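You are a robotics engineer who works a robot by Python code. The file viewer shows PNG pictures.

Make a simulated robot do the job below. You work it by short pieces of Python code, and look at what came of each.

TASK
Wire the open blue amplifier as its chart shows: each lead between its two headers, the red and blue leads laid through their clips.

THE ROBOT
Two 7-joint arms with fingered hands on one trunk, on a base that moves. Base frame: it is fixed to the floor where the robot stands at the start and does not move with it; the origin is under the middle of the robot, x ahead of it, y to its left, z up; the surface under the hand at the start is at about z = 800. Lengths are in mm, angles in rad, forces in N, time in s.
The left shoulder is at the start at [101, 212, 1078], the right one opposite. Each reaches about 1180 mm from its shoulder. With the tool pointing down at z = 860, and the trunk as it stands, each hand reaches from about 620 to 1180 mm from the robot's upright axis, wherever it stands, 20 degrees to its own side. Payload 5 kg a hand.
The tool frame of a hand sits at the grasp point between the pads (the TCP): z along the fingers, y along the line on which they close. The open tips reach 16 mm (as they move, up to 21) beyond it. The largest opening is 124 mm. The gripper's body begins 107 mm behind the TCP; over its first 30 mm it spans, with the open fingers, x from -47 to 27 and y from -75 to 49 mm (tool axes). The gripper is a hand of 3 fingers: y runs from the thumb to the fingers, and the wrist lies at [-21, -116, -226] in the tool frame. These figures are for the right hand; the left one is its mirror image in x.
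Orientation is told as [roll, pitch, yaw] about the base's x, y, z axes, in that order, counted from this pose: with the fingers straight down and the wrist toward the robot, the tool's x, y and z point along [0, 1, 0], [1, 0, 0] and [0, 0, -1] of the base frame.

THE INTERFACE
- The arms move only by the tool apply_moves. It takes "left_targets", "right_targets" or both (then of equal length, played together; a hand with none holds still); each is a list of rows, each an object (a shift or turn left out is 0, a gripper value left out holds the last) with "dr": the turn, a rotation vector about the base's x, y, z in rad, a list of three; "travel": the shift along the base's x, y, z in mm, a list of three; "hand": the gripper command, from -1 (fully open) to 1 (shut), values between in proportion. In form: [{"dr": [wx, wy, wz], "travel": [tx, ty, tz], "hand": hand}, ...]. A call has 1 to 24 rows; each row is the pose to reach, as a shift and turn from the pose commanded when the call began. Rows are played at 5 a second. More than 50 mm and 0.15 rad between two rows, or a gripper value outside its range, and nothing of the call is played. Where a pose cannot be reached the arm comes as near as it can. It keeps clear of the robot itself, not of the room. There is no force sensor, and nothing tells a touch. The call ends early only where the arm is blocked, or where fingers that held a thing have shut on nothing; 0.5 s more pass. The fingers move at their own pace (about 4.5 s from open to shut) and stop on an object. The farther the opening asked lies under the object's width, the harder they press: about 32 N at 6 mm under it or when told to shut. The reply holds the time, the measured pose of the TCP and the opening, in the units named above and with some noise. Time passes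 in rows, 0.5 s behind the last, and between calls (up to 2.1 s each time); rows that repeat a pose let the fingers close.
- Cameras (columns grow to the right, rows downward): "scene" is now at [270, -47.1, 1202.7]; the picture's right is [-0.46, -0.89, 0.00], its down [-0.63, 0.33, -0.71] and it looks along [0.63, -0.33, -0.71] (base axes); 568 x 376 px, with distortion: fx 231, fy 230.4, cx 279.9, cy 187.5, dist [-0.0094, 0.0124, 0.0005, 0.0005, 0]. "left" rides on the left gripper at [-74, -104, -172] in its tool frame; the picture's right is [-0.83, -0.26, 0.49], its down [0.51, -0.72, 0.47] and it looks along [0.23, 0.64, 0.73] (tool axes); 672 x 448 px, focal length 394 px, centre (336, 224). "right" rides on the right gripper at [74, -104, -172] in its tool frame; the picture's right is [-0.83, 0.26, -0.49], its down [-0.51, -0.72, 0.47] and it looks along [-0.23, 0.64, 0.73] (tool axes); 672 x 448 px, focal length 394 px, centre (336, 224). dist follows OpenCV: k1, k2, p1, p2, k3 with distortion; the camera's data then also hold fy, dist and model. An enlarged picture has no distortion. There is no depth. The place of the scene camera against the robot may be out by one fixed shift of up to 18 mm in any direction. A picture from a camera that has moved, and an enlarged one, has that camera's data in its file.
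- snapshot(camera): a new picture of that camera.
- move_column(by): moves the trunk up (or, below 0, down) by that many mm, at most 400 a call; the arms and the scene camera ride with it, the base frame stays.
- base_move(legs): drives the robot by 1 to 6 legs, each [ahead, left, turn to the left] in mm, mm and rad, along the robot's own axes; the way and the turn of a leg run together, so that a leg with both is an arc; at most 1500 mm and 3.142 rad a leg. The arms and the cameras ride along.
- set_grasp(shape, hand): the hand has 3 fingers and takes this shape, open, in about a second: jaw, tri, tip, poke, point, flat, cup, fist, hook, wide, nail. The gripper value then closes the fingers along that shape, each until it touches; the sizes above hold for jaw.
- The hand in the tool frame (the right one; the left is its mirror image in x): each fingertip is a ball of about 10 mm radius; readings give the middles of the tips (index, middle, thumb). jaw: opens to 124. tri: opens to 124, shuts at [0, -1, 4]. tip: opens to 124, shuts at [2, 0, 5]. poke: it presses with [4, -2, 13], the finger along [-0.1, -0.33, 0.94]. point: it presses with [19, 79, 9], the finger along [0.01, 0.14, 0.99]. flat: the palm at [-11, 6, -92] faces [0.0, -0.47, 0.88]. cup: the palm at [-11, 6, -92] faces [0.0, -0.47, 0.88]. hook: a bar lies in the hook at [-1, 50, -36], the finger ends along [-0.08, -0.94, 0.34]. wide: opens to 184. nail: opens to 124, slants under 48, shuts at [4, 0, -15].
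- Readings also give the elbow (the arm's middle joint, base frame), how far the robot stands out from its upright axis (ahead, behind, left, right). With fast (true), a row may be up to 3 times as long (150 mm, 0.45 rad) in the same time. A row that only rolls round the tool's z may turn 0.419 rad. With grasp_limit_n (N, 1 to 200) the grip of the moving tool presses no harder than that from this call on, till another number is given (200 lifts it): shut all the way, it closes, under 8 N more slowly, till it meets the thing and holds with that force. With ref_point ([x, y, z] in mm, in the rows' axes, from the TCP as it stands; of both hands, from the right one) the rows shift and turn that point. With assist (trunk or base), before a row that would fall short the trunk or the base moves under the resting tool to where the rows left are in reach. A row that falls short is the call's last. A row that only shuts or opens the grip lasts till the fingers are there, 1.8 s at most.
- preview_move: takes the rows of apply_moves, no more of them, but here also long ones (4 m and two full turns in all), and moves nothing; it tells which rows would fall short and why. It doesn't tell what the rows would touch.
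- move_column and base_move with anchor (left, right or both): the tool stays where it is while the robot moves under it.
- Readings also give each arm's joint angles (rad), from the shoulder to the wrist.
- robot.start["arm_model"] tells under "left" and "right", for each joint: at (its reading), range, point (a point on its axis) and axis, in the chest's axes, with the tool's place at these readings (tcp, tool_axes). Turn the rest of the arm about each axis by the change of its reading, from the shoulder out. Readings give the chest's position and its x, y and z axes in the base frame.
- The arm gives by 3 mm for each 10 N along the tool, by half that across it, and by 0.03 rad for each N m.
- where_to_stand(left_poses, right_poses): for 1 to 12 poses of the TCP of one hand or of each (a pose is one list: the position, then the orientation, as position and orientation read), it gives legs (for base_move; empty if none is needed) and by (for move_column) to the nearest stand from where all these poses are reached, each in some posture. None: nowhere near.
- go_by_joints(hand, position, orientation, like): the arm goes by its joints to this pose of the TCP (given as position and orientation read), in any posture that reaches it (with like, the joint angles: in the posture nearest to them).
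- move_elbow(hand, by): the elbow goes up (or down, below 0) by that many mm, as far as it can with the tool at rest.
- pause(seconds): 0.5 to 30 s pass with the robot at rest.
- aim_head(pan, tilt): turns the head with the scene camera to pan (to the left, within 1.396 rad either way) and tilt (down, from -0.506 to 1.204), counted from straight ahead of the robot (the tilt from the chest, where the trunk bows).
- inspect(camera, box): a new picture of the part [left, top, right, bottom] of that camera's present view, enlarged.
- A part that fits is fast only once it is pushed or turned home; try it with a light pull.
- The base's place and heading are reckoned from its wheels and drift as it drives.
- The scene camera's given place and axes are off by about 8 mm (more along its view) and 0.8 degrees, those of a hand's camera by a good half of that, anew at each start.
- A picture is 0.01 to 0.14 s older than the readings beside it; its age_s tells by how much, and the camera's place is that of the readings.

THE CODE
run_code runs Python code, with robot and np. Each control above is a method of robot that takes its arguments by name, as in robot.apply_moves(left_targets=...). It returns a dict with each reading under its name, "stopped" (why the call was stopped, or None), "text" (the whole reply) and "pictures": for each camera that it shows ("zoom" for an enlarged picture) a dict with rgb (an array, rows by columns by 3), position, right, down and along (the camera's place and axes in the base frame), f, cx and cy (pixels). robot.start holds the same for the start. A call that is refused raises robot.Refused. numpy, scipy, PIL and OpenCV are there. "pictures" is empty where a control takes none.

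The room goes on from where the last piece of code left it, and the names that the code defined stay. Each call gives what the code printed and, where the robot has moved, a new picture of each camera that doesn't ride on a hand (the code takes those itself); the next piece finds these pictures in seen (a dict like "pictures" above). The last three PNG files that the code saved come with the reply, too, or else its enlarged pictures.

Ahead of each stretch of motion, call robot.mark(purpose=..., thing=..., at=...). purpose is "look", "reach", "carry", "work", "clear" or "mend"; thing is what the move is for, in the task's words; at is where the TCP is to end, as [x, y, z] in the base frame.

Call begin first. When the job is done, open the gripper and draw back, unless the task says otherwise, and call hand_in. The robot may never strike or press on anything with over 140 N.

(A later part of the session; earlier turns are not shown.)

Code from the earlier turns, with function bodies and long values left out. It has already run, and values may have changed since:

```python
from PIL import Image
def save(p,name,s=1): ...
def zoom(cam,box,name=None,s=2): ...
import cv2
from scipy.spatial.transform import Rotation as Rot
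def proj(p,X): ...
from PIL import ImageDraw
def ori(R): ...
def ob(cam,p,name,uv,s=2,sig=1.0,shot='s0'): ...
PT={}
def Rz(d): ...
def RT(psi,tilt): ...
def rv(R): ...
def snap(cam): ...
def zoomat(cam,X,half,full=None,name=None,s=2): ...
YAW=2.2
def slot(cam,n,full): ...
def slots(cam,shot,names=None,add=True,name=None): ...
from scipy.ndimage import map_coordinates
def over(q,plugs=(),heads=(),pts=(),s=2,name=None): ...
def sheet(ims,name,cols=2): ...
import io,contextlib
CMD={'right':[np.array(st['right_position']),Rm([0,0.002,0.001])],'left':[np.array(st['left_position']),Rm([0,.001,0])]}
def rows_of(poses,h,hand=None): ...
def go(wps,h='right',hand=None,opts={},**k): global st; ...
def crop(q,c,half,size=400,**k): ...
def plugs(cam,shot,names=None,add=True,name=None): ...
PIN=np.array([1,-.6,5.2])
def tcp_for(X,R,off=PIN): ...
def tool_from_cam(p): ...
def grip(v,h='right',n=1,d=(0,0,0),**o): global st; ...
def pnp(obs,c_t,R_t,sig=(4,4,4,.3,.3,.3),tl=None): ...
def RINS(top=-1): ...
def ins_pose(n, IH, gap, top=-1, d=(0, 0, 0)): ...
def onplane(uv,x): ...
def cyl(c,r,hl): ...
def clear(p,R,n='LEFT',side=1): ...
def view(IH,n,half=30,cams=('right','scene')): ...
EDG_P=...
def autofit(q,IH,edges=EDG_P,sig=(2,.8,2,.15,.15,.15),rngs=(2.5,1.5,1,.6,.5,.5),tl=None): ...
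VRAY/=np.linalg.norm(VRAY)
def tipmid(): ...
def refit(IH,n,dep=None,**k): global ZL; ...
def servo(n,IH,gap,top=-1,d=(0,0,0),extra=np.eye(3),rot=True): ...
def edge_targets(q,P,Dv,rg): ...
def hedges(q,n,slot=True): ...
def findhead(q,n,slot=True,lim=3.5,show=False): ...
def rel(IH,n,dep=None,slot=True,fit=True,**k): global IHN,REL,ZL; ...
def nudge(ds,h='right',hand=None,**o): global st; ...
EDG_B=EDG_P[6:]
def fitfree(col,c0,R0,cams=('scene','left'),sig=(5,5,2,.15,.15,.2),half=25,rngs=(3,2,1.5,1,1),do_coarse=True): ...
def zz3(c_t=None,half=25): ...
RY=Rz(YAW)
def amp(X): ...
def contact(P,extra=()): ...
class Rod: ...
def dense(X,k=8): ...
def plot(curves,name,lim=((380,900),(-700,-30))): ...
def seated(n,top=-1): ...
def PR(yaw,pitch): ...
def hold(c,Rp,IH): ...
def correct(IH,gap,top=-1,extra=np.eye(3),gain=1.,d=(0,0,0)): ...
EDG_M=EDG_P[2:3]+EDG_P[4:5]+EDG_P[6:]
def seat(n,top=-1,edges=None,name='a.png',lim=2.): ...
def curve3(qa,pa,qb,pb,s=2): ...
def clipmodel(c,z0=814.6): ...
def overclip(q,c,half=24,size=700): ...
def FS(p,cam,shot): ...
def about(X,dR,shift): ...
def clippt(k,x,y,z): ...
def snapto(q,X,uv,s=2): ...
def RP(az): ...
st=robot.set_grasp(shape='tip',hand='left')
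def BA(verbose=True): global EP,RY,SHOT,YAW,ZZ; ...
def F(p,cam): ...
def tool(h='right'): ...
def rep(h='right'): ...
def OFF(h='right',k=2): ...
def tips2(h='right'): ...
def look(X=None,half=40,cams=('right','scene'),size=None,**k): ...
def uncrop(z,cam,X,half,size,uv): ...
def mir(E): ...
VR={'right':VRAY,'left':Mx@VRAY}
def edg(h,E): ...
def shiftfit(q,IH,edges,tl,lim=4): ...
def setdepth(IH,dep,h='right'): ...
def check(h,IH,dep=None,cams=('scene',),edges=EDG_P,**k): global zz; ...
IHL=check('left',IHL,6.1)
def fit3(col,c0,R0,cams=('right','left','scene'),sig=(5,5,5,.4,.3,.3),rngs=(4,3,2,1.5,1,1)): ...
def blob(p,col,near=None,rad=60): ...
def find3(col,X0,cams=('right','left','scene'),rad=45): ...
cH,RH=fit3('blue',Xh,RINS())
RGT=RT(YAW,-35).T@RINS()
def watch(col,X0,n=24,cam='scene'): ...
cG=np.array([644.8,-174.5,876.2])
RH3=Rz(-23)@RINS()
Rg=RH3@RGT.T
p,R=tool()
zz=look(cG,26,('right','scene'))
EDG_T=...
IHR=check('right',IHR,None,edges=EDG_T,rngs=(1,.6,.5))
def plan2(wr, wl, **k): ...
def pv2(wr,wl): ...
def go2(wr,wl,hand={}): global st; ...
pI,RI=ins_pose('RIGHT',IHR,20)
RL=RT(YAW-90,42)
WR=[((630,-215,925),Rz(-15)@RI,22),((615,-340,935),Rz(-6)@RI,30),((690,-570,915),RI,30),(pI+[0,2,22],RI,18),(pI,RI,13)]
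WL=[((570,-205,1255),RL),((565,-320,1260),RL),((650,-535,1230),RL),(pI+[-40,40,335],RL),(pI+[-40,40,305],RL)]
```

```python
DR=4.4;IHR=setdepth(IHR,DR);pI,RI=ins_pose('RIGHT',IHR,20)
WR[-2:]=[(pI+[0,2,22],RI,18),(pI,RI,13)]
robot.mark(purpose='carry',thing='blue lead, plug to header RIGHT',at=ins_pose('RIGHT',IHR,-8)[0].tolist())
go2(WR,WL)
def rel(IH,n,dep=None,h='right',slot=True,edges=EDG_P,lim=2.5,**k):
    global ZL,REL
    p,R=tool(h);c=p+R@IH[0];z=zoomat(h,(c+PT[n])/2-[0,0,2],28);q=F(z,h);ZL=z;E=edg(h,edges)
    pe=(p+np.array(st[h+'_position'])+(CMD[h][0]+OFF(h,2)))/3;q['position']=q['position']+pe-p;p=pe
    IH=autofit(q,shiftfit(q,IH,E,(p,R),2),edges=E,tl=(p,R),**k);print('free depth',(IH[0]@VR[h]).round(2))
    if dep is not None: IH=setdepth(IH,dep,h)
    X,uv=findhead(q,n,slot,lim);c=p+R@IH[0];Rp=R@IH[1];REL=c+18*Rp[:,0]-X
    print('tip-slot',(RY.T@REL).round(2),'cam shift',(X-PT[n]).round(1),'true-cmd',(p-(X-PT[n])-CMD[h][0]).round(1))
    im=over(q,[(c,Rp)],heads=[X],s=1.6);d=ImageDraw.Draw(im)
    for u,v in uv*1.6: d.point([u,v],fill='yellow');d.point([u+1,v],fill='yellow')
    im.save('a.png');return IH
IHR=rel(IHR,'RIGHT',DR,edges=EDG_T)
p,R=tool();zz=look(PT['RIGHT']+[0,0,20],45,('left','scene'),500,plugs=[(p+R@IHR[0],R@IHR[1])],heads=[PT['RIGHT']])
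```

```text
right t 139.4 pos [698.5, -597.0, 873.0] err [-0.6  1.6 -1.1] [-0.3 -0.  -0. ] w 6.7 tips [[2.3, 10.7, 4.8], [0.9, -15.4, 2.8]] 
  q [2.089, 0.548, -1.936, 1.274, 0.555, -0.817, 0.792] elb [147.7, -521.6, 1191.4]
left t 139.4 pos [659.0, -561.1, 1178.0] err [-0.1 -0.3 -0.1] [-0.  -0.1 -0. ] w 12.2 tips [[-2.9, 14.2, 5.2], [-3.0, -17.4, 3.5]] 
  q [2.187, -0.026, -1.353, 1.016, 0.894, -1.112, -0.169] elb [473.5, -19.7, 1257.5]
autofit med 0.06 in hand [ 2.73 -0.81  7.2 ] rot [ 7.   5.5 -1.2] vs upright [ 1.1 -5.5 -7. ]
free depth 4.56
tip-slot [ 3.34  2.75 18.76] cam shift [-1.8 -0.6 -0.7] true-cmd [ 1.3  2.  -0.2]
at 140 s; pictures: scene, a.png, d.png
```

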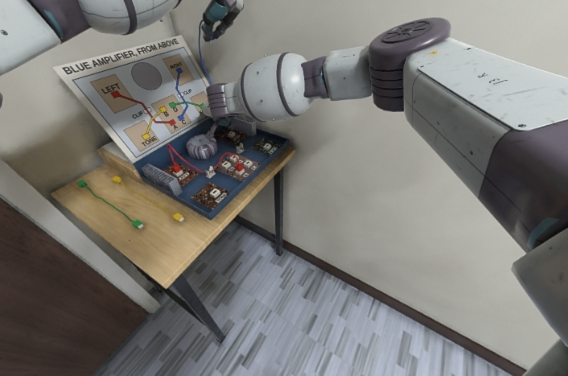

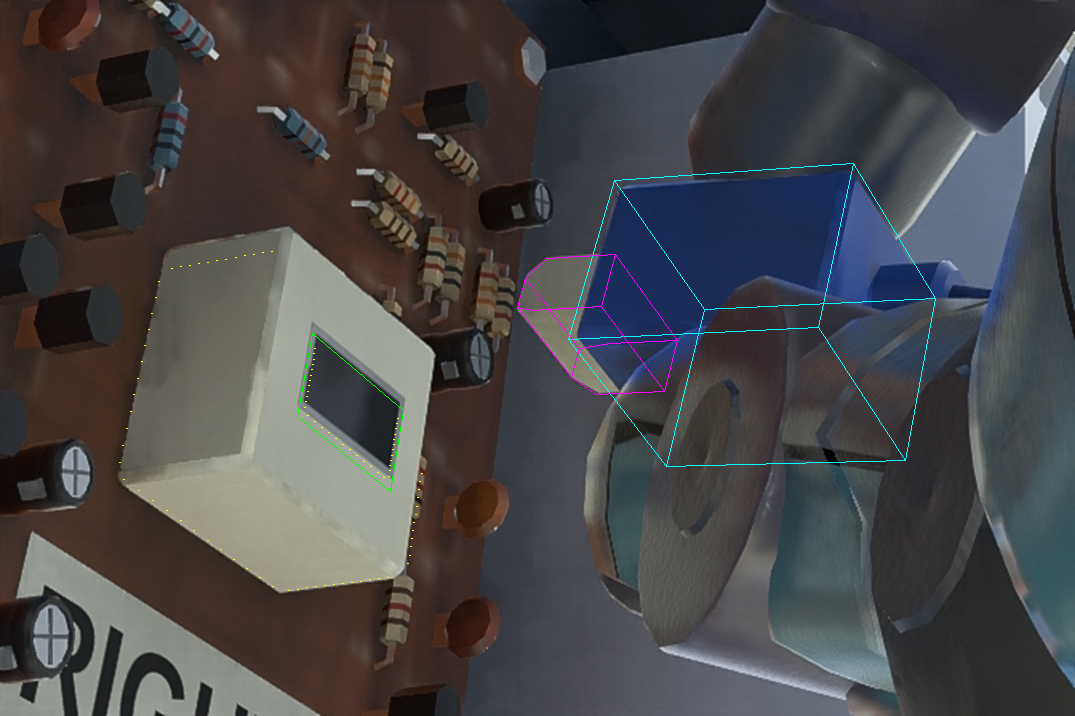

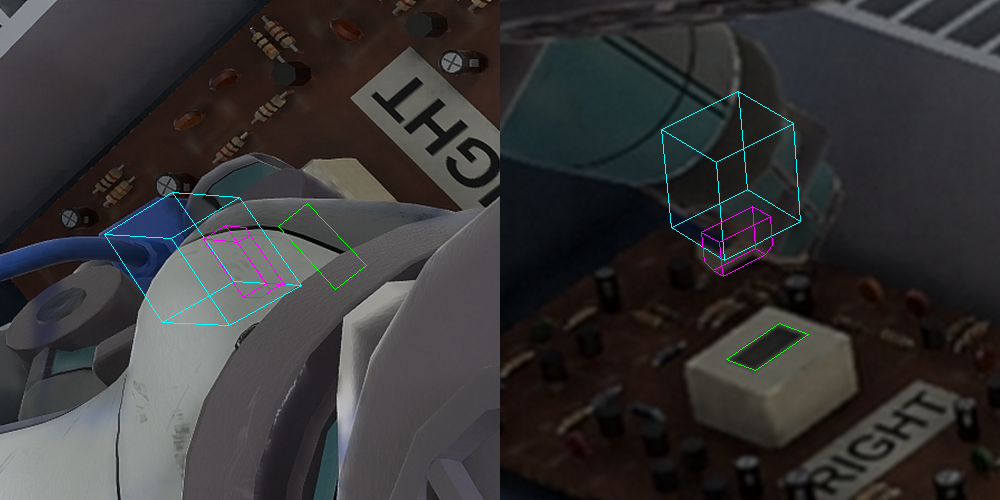

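```python
s_=slot('right','RIGHT',snap('right'));print(s_['sc'],s_['area'],s_['X']-PT['RIGHT'])
q=F(s_['z'],'right');q=snapto(q,PT['RIGHT'],s_['uv'],1)
def hscore(q,n):
    P,Dv=hedges(q,n,False);uv,nn,px=edge_targets(q,P,Dv,1);lab=q['lab1']
    g=lambda o:np.stack([map_coordinates(lab[...,i],[uv[:,1]+o*nn[:,1]-.5,uv[:,0]+o*nn[:,0]-.5],order=1) for i in range(3)],1)
    ss=np.arange(-1.5,1.5,.05);G=np.array([np.linalg.norm(g(o*px+.7)-g(o*px-.7),axis=1).reshape(5,12).mean(1) for o in ss])
    out=np.sign(((uv-proj(q,PT[n]-[0,0,6]))*nn).sum(1)).reshape(5,12)[:,0];return ss[G.argmax(0)]*out
for HDIM in ([8.7,11.9,12.4],[9.3,11.9,12.],[9.5,11.7,11.8],[9.3,11.7,11.8]): print(HDIM,hscore(q,'RIGHT'))
Image.new('RGB',(8,8)).save('a.png')
```

```text
0.953178882598877 80.31245 [-1.743  0.216 -0.   ]
[8.7, 11.9, 12.4] [ 0.9   0.95  0.9  -0.15 -0.3 ]
[9.3, 11.9, 12.0] [ 0.35  0.45  0.6   0.2  -0.3 ]
[9.5, 11.7, 11.8] [ 0.25  0.4   0.55  0.5  -0.15]
[9.3, 11.7, 11.8] [ 0.45  0.55  0.75  0.5  -0.2 ]
at 140 s; pictures: a.png
```

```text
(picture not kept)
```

```python
HDIM=[9.6,11.9,12.1]
def correct(IH,gap,h='right',top=-1,extra=np.eye(3),gain=1.,d=(0,0,0)):
    p,R=tool(h);tip=R@(IH[0]+18*IH[1][:,0]);dR=Rot.from_rotvec(gain*rv(extra@RINS(top)@(R@IH[1]).T)).as_matrix()
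    return CMD[h][0]-REL+[0,0,gap]+np.array(d)+tip-dR@tip,dR@CMD[h][1]
IHR=rel(IHR,'RIGHT',5,edges=EDG_T);Image.open('a.png').resize((700,467)).save('b.png')
pc,Rc=correct(IHR,4);go([(pc,Rc,6)],smooth=False)
IHR=rel(IHR,'RIGHT',5,edges=EDG_T)
p,R=tool();zz=look(PT['RIGHT']+[0,0,10],30,('left','scene'),500,plugs=[(p+R@IHR[0],R@IHR[1])],heads=[PT['RIGHT']])
```

```text
autofit med 0.06 in hand [ 2.88 -1.13  6.62] rot [0.4 0.2 0.4] vs upright [ 0.8 -5.7 -7.4]
free depth 3.88
tip-slot [ 2.95  1.84 18.41] cam shift [-1.2 -0.3 -0.6] true-cmd [ 0.6  1.7 -0.4]
right t 140.8 pos [698.0, -600.9, 860.0] err [-0.1  0.2 -0.4] [0.1 0.  0.1] w 6.7 tips [[2.3, 10.7, 4.8], [0.9, -15.4, 2.8]] 
  q [2.107, 0.543, -1.977, 1.234, 0.703, -0.703, 0.571] elb [146.5, -521.2, 1198.8]
autofit med 0.06 in hand [ 2.89 -0.94  6.91] rot [-0.5 -0.1 -0.4] vs upright [0.8 0.2 0.7]
free depth 4.21
tip-slot [-0.22 -0.34  3.69] cam shift [-0.6 -0.5  0.1] true-cmd [ 0.4  0.9 -0.6]
at 141 s; pictures: scene, b.png, a.png, d.png
```

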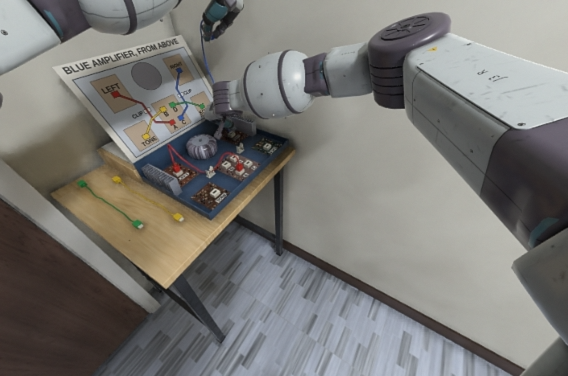

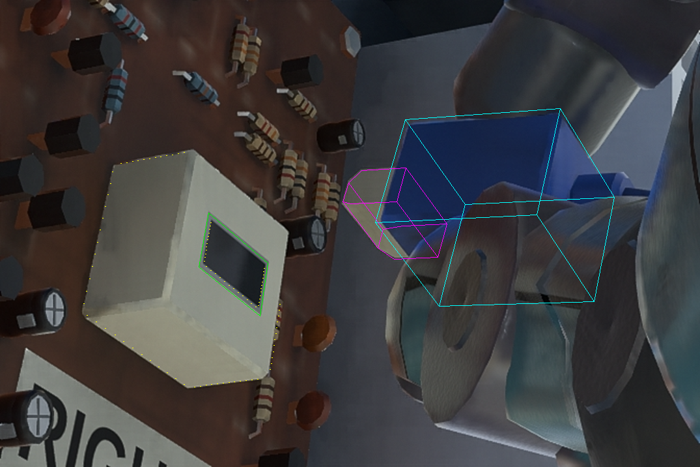

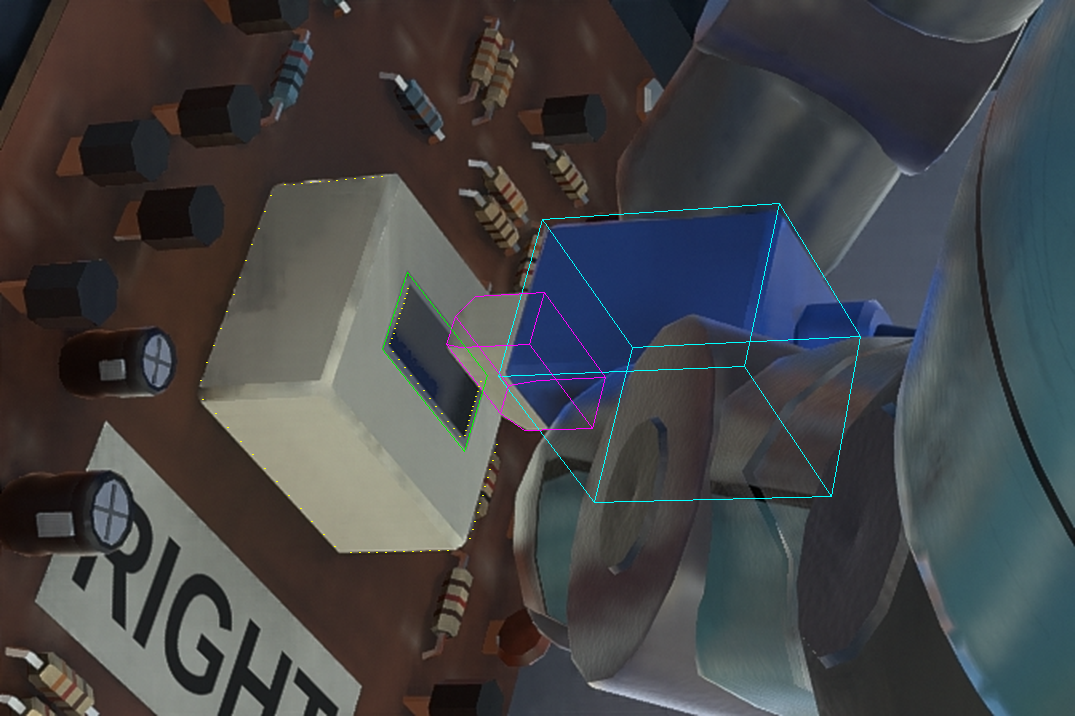

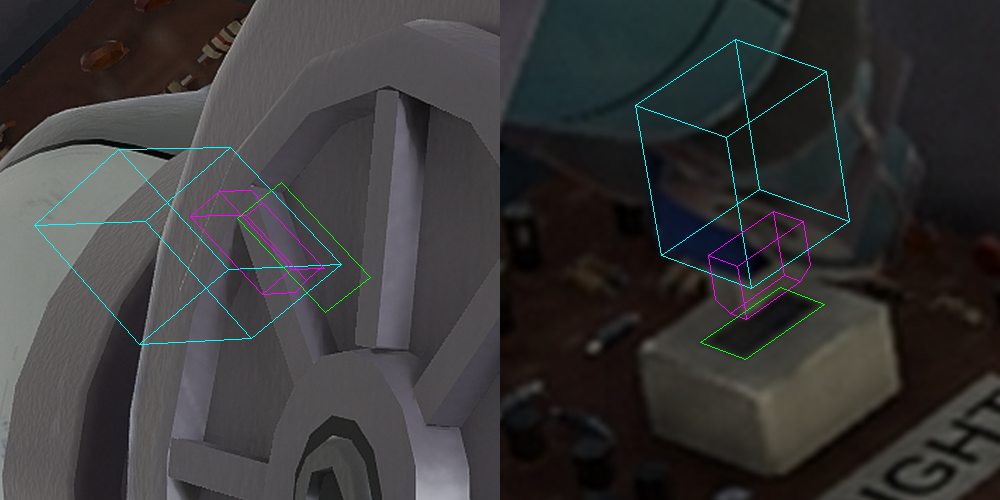

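```python
robot.mark(purpose='work',thing='blue lead, plug into header RIGHT',at=(CMD['right'][0]+[0,.6,-11.7]).tolist())
nudge([(0,.6,-1.8),(0,.6,-4.7),(0,.6,-7.5)])
IHc=rel(IHR,'RIGHT',5.3,edges=EDG_T[4:],sig=(1,.5,1,.04,.04,.04));save(ZL,'b.png',1.3)
if REL[2]<-2:
    d=8+REL[2]
    nudge([(0,0,-3),(0,0,-d-2),(0,0,-d-6)])
    IHc=rel(IHc,'RIGHT',5.3,slot=False,edges=EDG_T[6:],sig=(1,.5,1,.03,.03,.03));save(ZL,'c.png',1.3)
```

```text
right t 141.9 pos [698.0, -599.4, 853.9] err [-0.2  1.2  1. ] [ 0.1 -0.1  0.2] w 6.7 tips [[2.3, 10.7, 4.8], [-0.4, -14.6, 2.5]] 
  q [2.094, 0.541, -1.972, 1.23, 0.689, -0.702, 0.579] elb [147.1, -520.3, 1193.6]
autofit med 0.05 in hand [ 2.33 -0.64  7.02] rot [-0.8 -0.3  1. ] vs upright [-0.2  0.3  1.6]
free depth 4.63
tip-slot [-0.04 -0.22 -1.85] cam shift [-0.6 -0.2 -0.2] true-cmd [0.4 1.2 1. ]
at 142 s; pictures: scene, a.png, b.png
```

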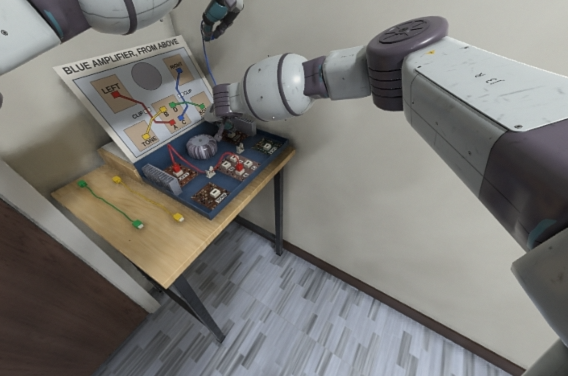

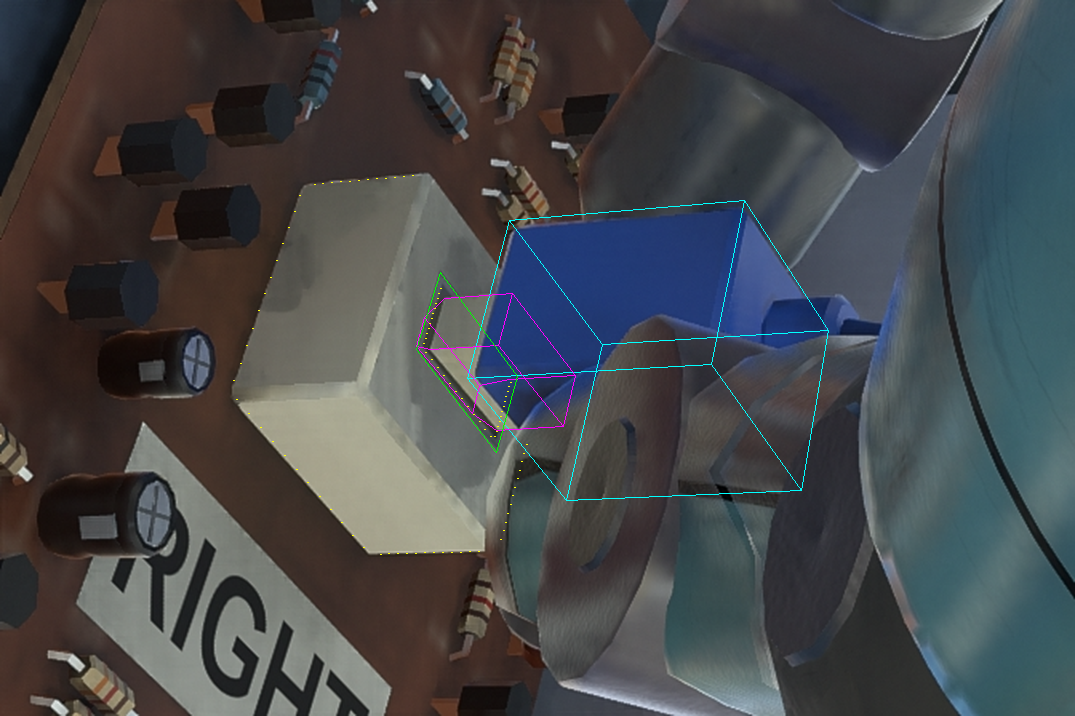

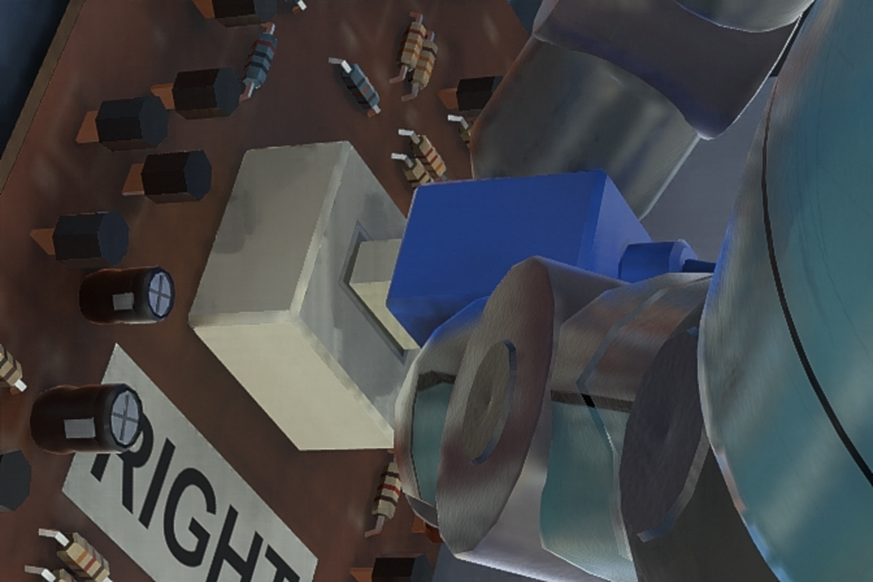

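```python
def seat(n,h='right',top=-1,edges=None,lim=1.6):
    p,R=tool(h);z=zoomat(h,PT[n]+[0,0,4],24);q=F(z,h);dp=(np.array(st[h+'_position'])-p)/2;q['position']=q['position']+dp;p=p+dp;X,uv=findhead(q,n,False,lim)
    Rp=RINS(top);c=X+[0,0,10]
    with contextlib.redirect_stdout(io.StringIO()):
        c,Rp=autofit(q,(c,Rp),edges=edg(h,edges or EDG_B),sig=(.15,.2,3,.03,.02,.02),tl=(np.zeros(3),np.eye(3)),rngs=(2,1,.6,.5))
    print('seat: centre-ideal',(c-X-[0,0,10]).round(2),'tilt',np.degrees(rv(Rp@RINS(top).T)).round(1),'true-cmd',(p-(X-PT[n])-CMD[h][0]).round(1),'in hand',(R.T@(c-p)).round(1))
    q['rgb']=q['rgb'].copy()
    for u,v in uv: cv2.circle(q['rgb'],(int(u),int(v)),0,(255,255,0))
    return crop(q,X+[0,0,5],22,550,plugs=[(X+[0,0,10],RINS(top))]),(c-X)[2]-10,(p-(X-PT[n])-CMD[h][0])[2]
nudge([(0,0,-3),(0,0,-7),(0,0,-10),(0,0,-12)])
i1,g,e=seat('RIGHT',edges=EDG_T[6:]);ims=[i1]
if g<.7:
    nudge([(0,0,4),(0,0,e+3)]);ims.append(seat('RIGHT',edges=EDG_T[6:])[0])
sheet(ims,'a.png')
```

```text
right t 143.1 pos [697.7, -598.1, 846.7] err [-0.9  1.8  6.3] [-0.1 -0.3  0.2] w 6.7 tips [[2.3, 10.7, 4.8], [-0.4, -14.6, 2.5]] 
  q [2.082, 0.539, -1.967, 1.223, 0.675, -0.696, 0.586] elb [151.3, -519.3, 1187.7]
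seat: centre-ideal [-0.04  0.   -0.02] tilt [0.  0.5 0.7] true-cmd [-0.2  2.1  6.8] in hand [1.5 0.  7.9]
right t 144.2 pos [698.2, -599.9, 847.0] err [ 0.2  1.  -3.4] [0.1 0.  0.2] w 6.7 tips [[2.3, 10.7, 4.8], [1.5, -15.1, 3.2]] 
  q [2.086, 0.541, -1.963, 1.229, 0.682, -0.702, 0.578] elb [147.0, -522.9, 1190.0]
seat: centre-ideal [-0.05  0.   -0.02] tilt [-0.2  0.1  1.2] true-cmd [ 0.6  0.9 -2.9] in hand [ 2.5 -0.6  7.3]
at 144 s; pictures: scene, a.png
```

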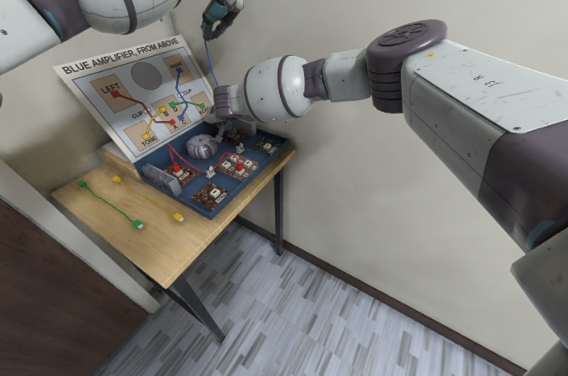

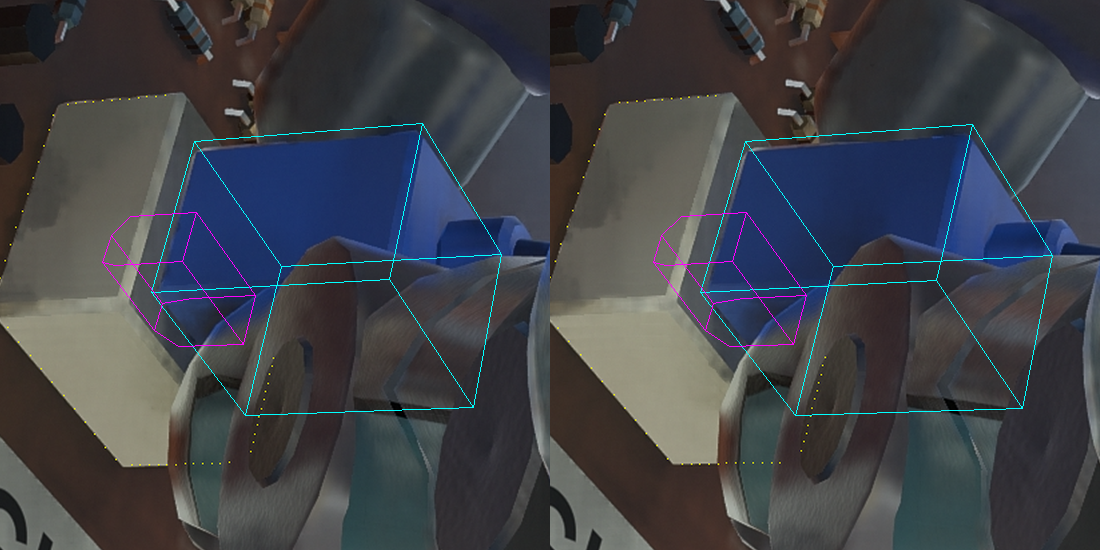

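```python
IHL=check('left',IHL,7.5)
p,R=CMD['right'];pl=CMD['left'][0]
pI,RI=ins_pose('C',IHL,22);print(pI,ori(RI))
RP_=RT(10,-15)
W0=[(p-R[:,2]*35+[0,8,10],R,14),(p+[-45,50,85],R,24)]
WR=W0+[((520,-560,975),RT(5,-25),32),((390,-585,970),RP_,32),((385,-588,970),RP_,32),((385,-588,970),RP_,20)]
WL=[(pl,RL),(pl,RL),(pl+[-20,5,-5],RL),((600,-535,1110),RL),(pI+[4,-4,60],RI),(pI,RI)]
pv2(WR+[WR[-1]],WL+[(pI-[0,0,35],RI)])
```

```text
autofit med 0.07 in hand [ 3.26 -3.33  6.06] rot [-0.8  1.2 -0.1] vs upright [5.5 5.8 0.5]
free depth 4.45958085639389 tips 0.7230005972710065
[ 515.156 -496.955  872.747] [ 0.833 -0.096 -1.553]
28 every row is in reach
left fingertips at the last pose, as now bent (base frame): [[517.0, -511.0, 834.0], [470.0, -490.0, 895.0], [516.0, -478.0, 834.0]]
right fingertips at the last pose, as now bent (base frame): [[396.0, -583.0, 964.0], [381.0, -581.0, 1042.0], [369.0, -589.0, 966.0]]
at 144 s; pictures: scene, d.png
```

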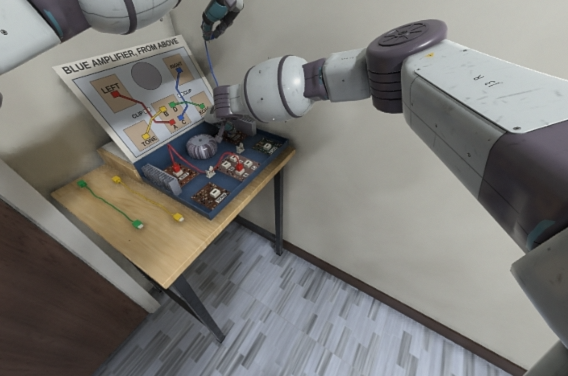

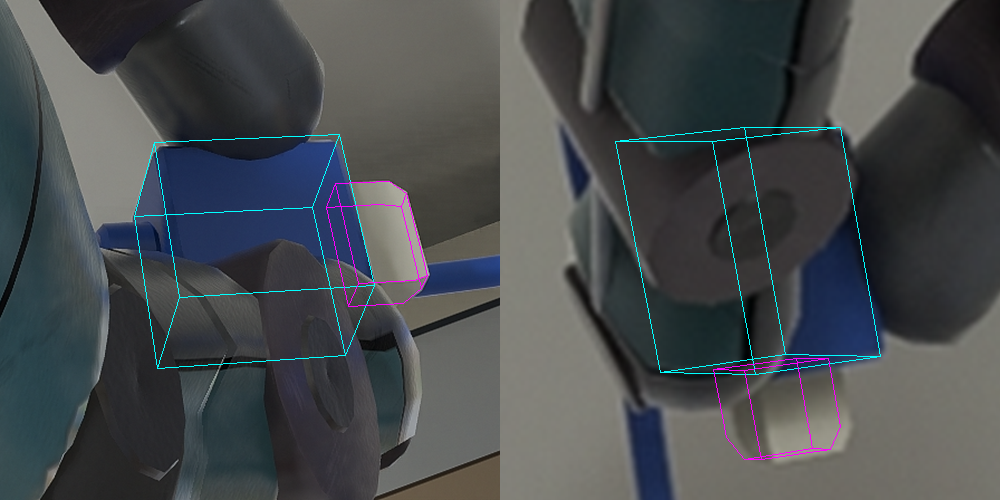

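```python
robot.mark(purpose='clear',thing='blue lead, plug in RIGHT',at=[390,-585,970])
nudge([(0,0,-3)]*2+[(0,0,-3)]*2,hand=.55)
IHL=setdepth(IHL,6.4,'left');pI,RI=ins_pose('C',IHL,22)
go(W0+[((520,-560,975),RT(5,-25),34),((388,-586,970),RP_,34)])
robot.mark(purpose='carry',thing='blue lead, plug to header C',at=ins_pose('C',IHL,-8)[0].tolist())
go([(pI+[6,-6,70],RI,32),(pI,RI,15)],'left')
IHL=rel(IHL,'C',6.4,'left');zS=zoom('scene',[130,80,330,225],'b.png');save(snap('right'),'c.png',1.3)
```

```text
right t 145.7 pos [698.1, -599.7, 846.5] err [-1.   0.5  0. ] [ 0.  -0.   0.1] w 29.3 tips [[0.1, 25.2, 4.5], [-0.2, -24.9, 2.4]] 
  q [2.082, 0.541, -1.962, 1.225, 0.681, -0.702, 0.578] elb [147.0, -522.9, 1190.0]
right t 149.6 pos [387.0, -584.4, 968.6] err [-1.1  0.7 -2. ] [ 0.1 -0.2  0.1] w 29.7 tips [[1.0, 23.6, 4.4], [-0.2, -24.9, 2.4]] 
  q [2.443, 1.237, -2.011, 1.916, 1.365, -0.78, 0.019] elb [-172.4, -600.8, 1252.2]
left t 153.1 pos [515.2, -499.1, 872.7] err [-0.8 -0.8  0.5] [0.2 0.1 0.1] w 12.3 tips [[-3.6, 13.3, 5.6], [-1.6, -19.0, 3.7]] 
  q [1.834, 0.126, -1.627, 1.578, 0.251, -1.166, 0.449] elb [498.2, 45.7, 1073.0]
autofit med 0.08 in hand [ 2.7  -3.28  6.55] rot [0.7 0.3 0. ] vs upright [ 0.2 -0.2 -0.6]
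free depth 4.69
tip-slot [-1.48 -0.37 20.15] cam shift [ 0.6 -0.3  1.6] true-cmd [-1.3 -0.5 -1.2]
at 154 s; pictures: scene, a.png, b.png, c.png
```

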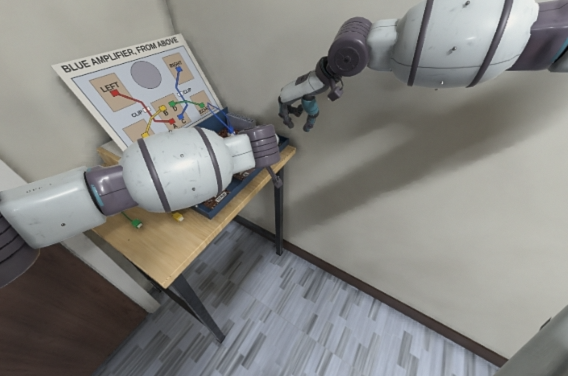

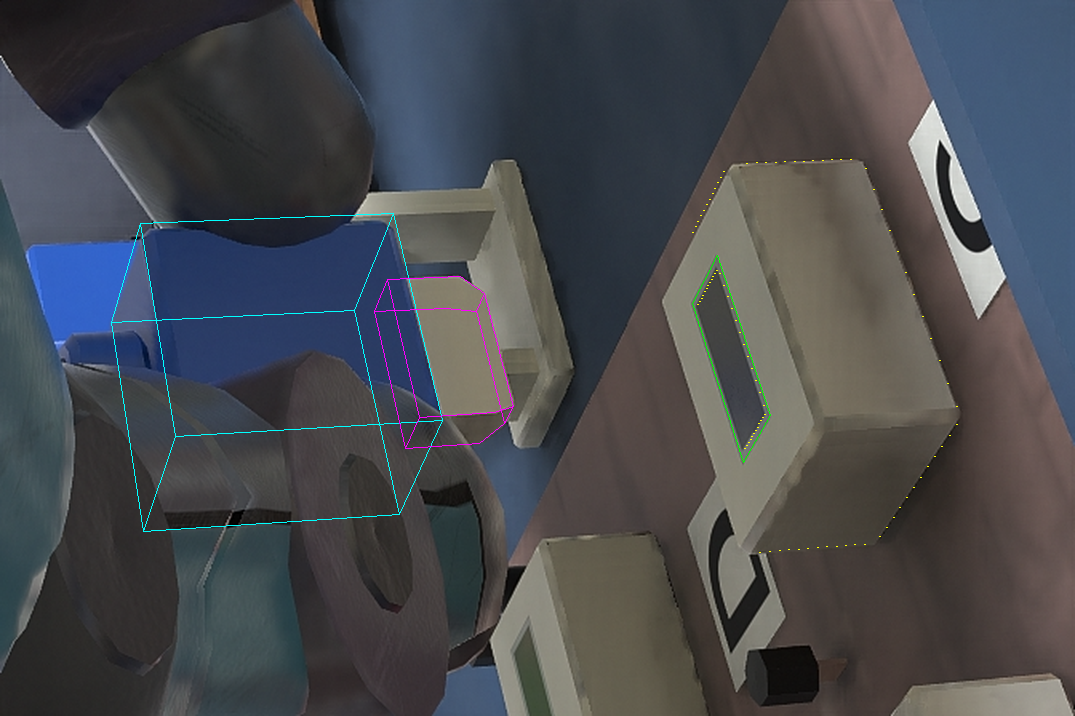

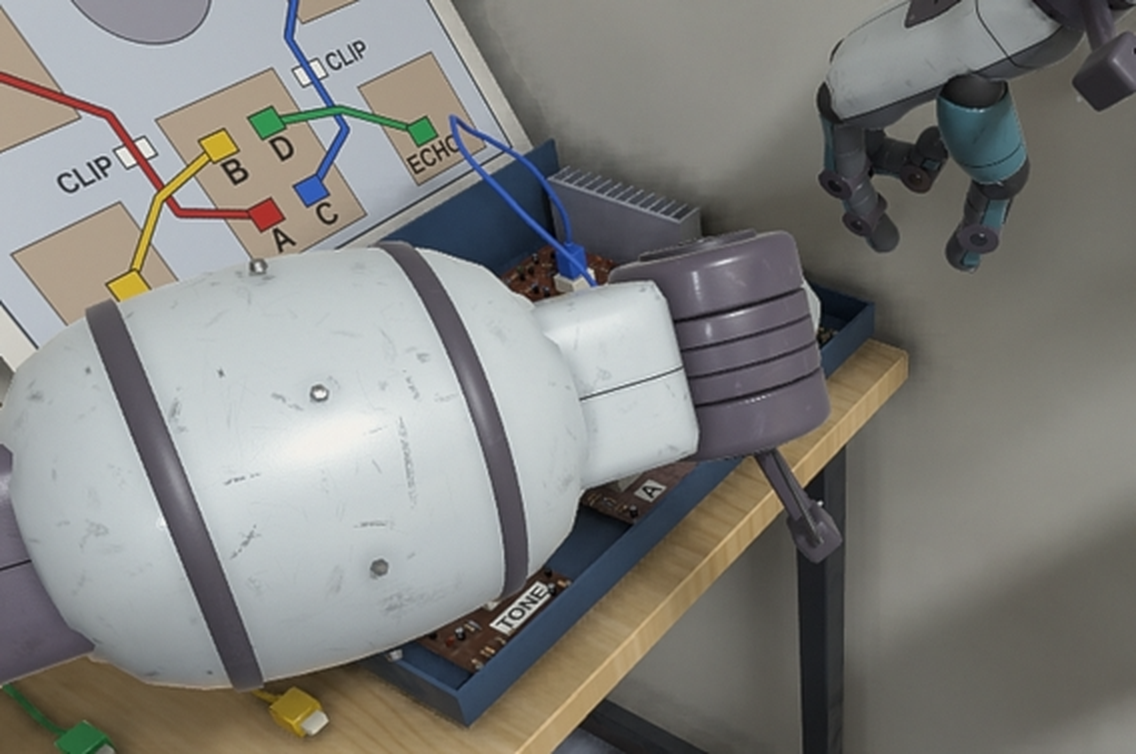

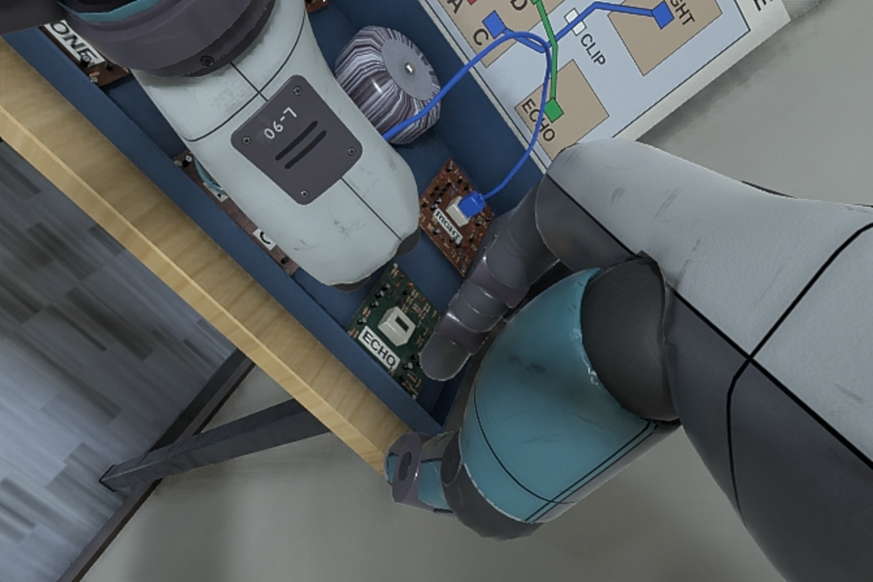

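```python
slots('left','s8',['C']);slots('right','s8',['ECHO']);ob('right',s_['z'],'RIGHT',s_['uv'],s=1,sig=1,shot='s9');BA()
pc,Rc=correct(IHL,2.5,'left');go([(pc,Rc,7)],'left',smooth=False)
IHL=rel(IHL,'C',6.4,'left')
```

```text
left C ok 0.96 83.3 [ 4.794 -1.85 ]
right ECHO ok 0.95 78.6 [0.532 0.184]
rms 0.37 {'left': array([ 0.1, -2. , -6.1, -5.5,  1.2,  5.4]), 'right': array([ 2.7, -2.2,  0.4,  5.4,  7. , -2.4])} epoch [ 1.784  0.81   0.109  0.322 -0.118 -0.743 -0.063  0.349] {'head': np.float64(830.72), 'plugmid': np.float64(807.55), 'plugtop': np.float64(814.32), 'table': np.float64(800.56)} yaw 1.7824596365063392 moved [-0.573  0.374  0.803]
left t 154.7 pos [516.2, -497.9, 854.5] err [-0.6 -0.1 -0.3] [-0.  -0.2  0.1] w 12.3 tips [[-3.6, 13.3, 5.6], [-1.6, -19.0, 3.7]] 
  q [1.806, 0.126, -1.632, 1.566, 0.211, -1.159, 0.466] elb [495.9, 49.5, 1062.5]
autofit med 0.08 in hand [ 1.83 -3.    6.73] rot [ 0.2 -1.3 -0.9] vs upright [ 0.7  1.  -0.2]
free depth 4.68
tip-slot [0.68 0.39 1.54] cam shift [-0.3 -0.8  0.4] true-cmd [-0.4  0.5 -0.6]
at 155 s; pictures: scene, a.png
```

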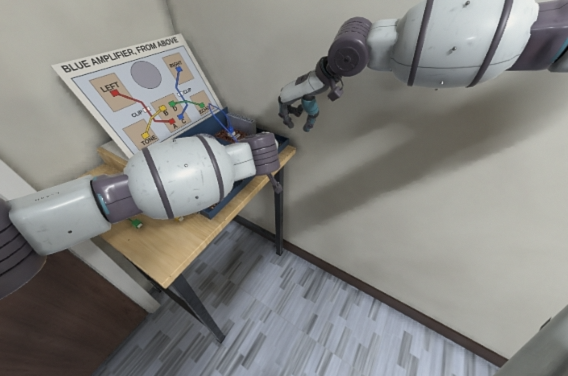

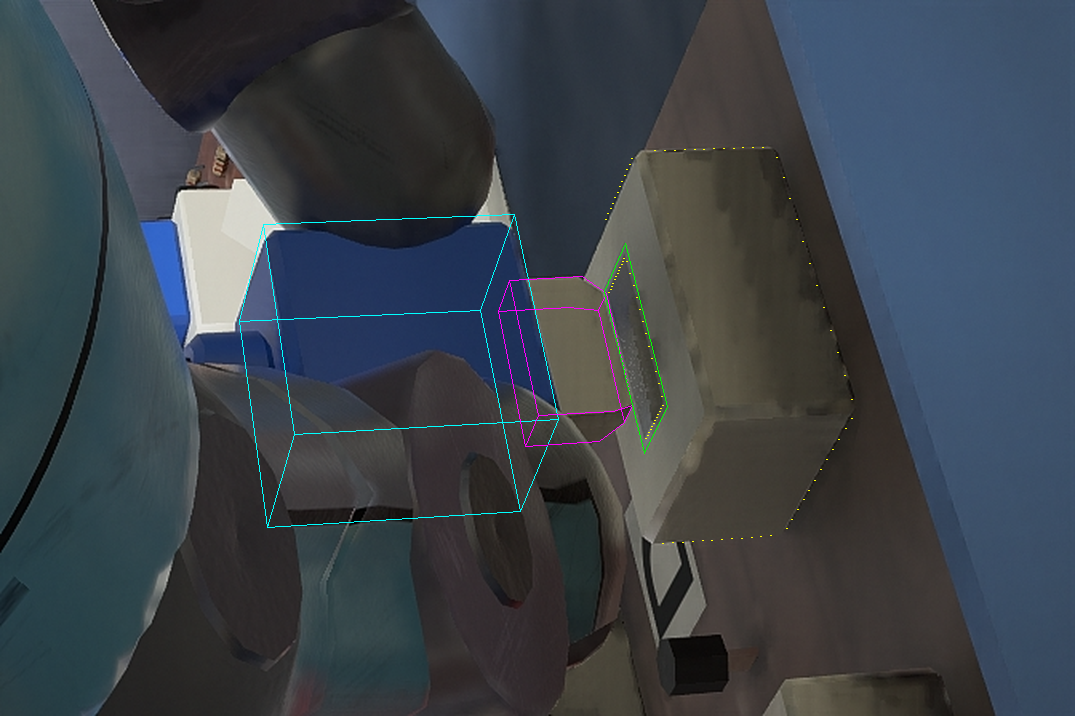

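```python
robot.mark(purpose='work',thing='blue lead, plug into header C',at=(CMD['left'][0]+[-.6,-.4,-9.5]).tolist())
nudge([(-.6,-.45,-.6),(-.6,-.45,-2.6),(-.6,-.45,-4.8)],'left')
IHc=rel(IHL,'C',6.4,'left',edges=EDG_M,sig=(1,.5,1,.04,.04,.04));save(ZL,'b.png',1.3)
```

```text
left t 155.9 pos [515.4, -497.7, 852.3] err [-0.9 -0.2  1.4] [-0.2 -0.1  0.1] w 13.1 tips [[-2.9, 13.1, 5.5], [-3.0, -18.5, 3.7]] 
  q [1.801, 0.122, -1.634, 1.559, 0.206, -1.157, 0.468] elb [491.8, 51.8, 1060.1]
autofit med 0.11 in hand [ 1.37 -1.91  7.69] rot [ 1.5  0.4 -1.2] vs upright [ 1.7  0.6 -1.7]
free depth 5.82
tip-slot [-0.55 -0.83 -1.71] cam shift [-0.3 -0.2 -0.4] true-cmd [-0.6  0.1  1.5]
at 156 s; pictures: scene, a.png, b.png
```

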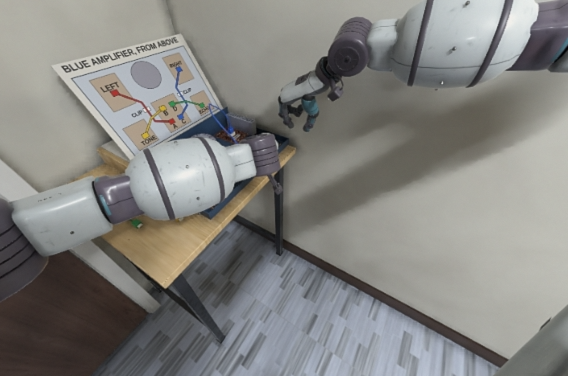

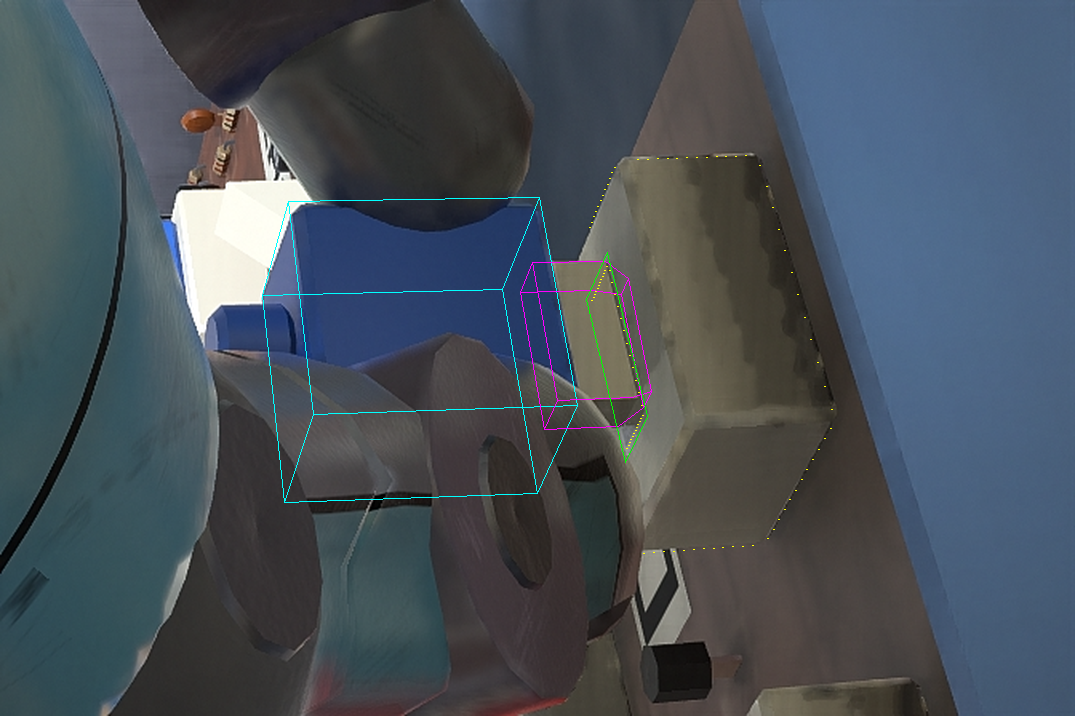

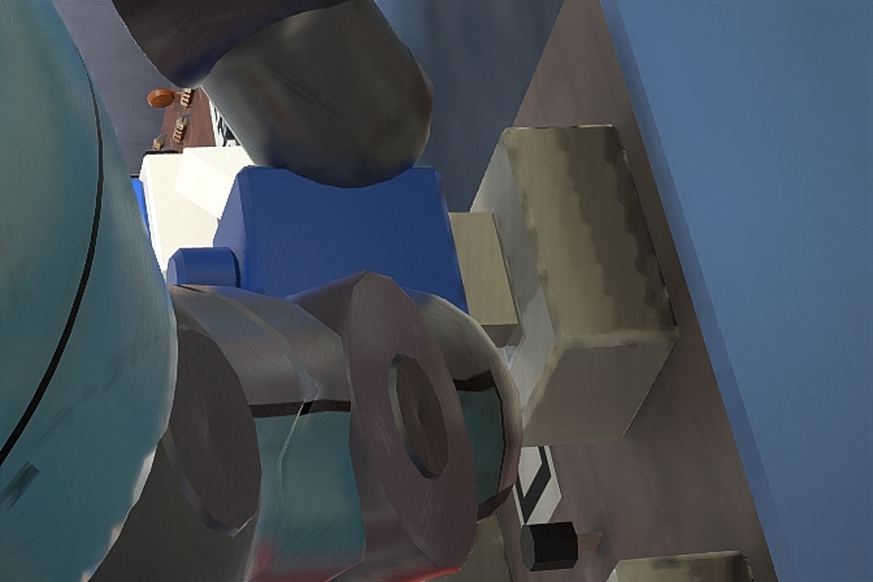

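```python
def home(n,h,edges=None,d=(0,0),depth=11.):
    nudge([(*d,-2.5),(*d,-6),(*d,-9),(*d,-depth)],h)
    i1,g,e=seat(n,h,edges=edges);ims=[i1]
    if g<.7:
        nudge([(0,0,4),(0,0,e+2.5)],h);i2,g,e=seat(n,h,edges=edges);ims.append(i2)
    sheet(ims,'a.png');return g,e
g,e=home('C','left',d=(.3,.6))
zS=zoom('scene',[170,85,290,165],'b.png');Rc_=snap('right');save(Rc_,'c.png',2)
```

```text
left t 158.2 pos [514.8, -498.1, 842.8] err [-2.  -0.2  4.3] [-0.2 -0.3  0.2] w 12.0 tips [[-2.9, 13.1, 5.5], [-0.7, -18.5, 3.4]] 
  q [1.789, 0.12, -1.637, 1.552, 0.19, -1.152, 0.471] elb [491.9, 47.1, 1049.5]
seat: centre-ideal [-0.1  -0.26  0.4 ] tilt [-0.4 -0.4 -0.1] true-cmd [-1.8 -0.1  4.5] in hand [ 4.  -2.1  7.6]
left t 159.1 pos [516.2, -497.2, 845.6] err [-0.6  0.  -0.9] [-0.  -0.1  0.1] w 12.0 tips [[-2.9, 13.1, 5.5], [-2.3, -18.2, 2.9]] 
  q [1.791, 0.124, -1.634, 1.557, 0.197, -1.152, 0.468] elb [492.2, 50.1, 1055.9]
seat: centre-ideal [0.05 0.17 0.74] tilt [-0.7  1.4  0.5] true-cmd [-0.5  0.2 -1.2] in hand [ 2.6 -2.3  7.4]
at 160 s; pictures: scene, a.png, b.png, c.png
```

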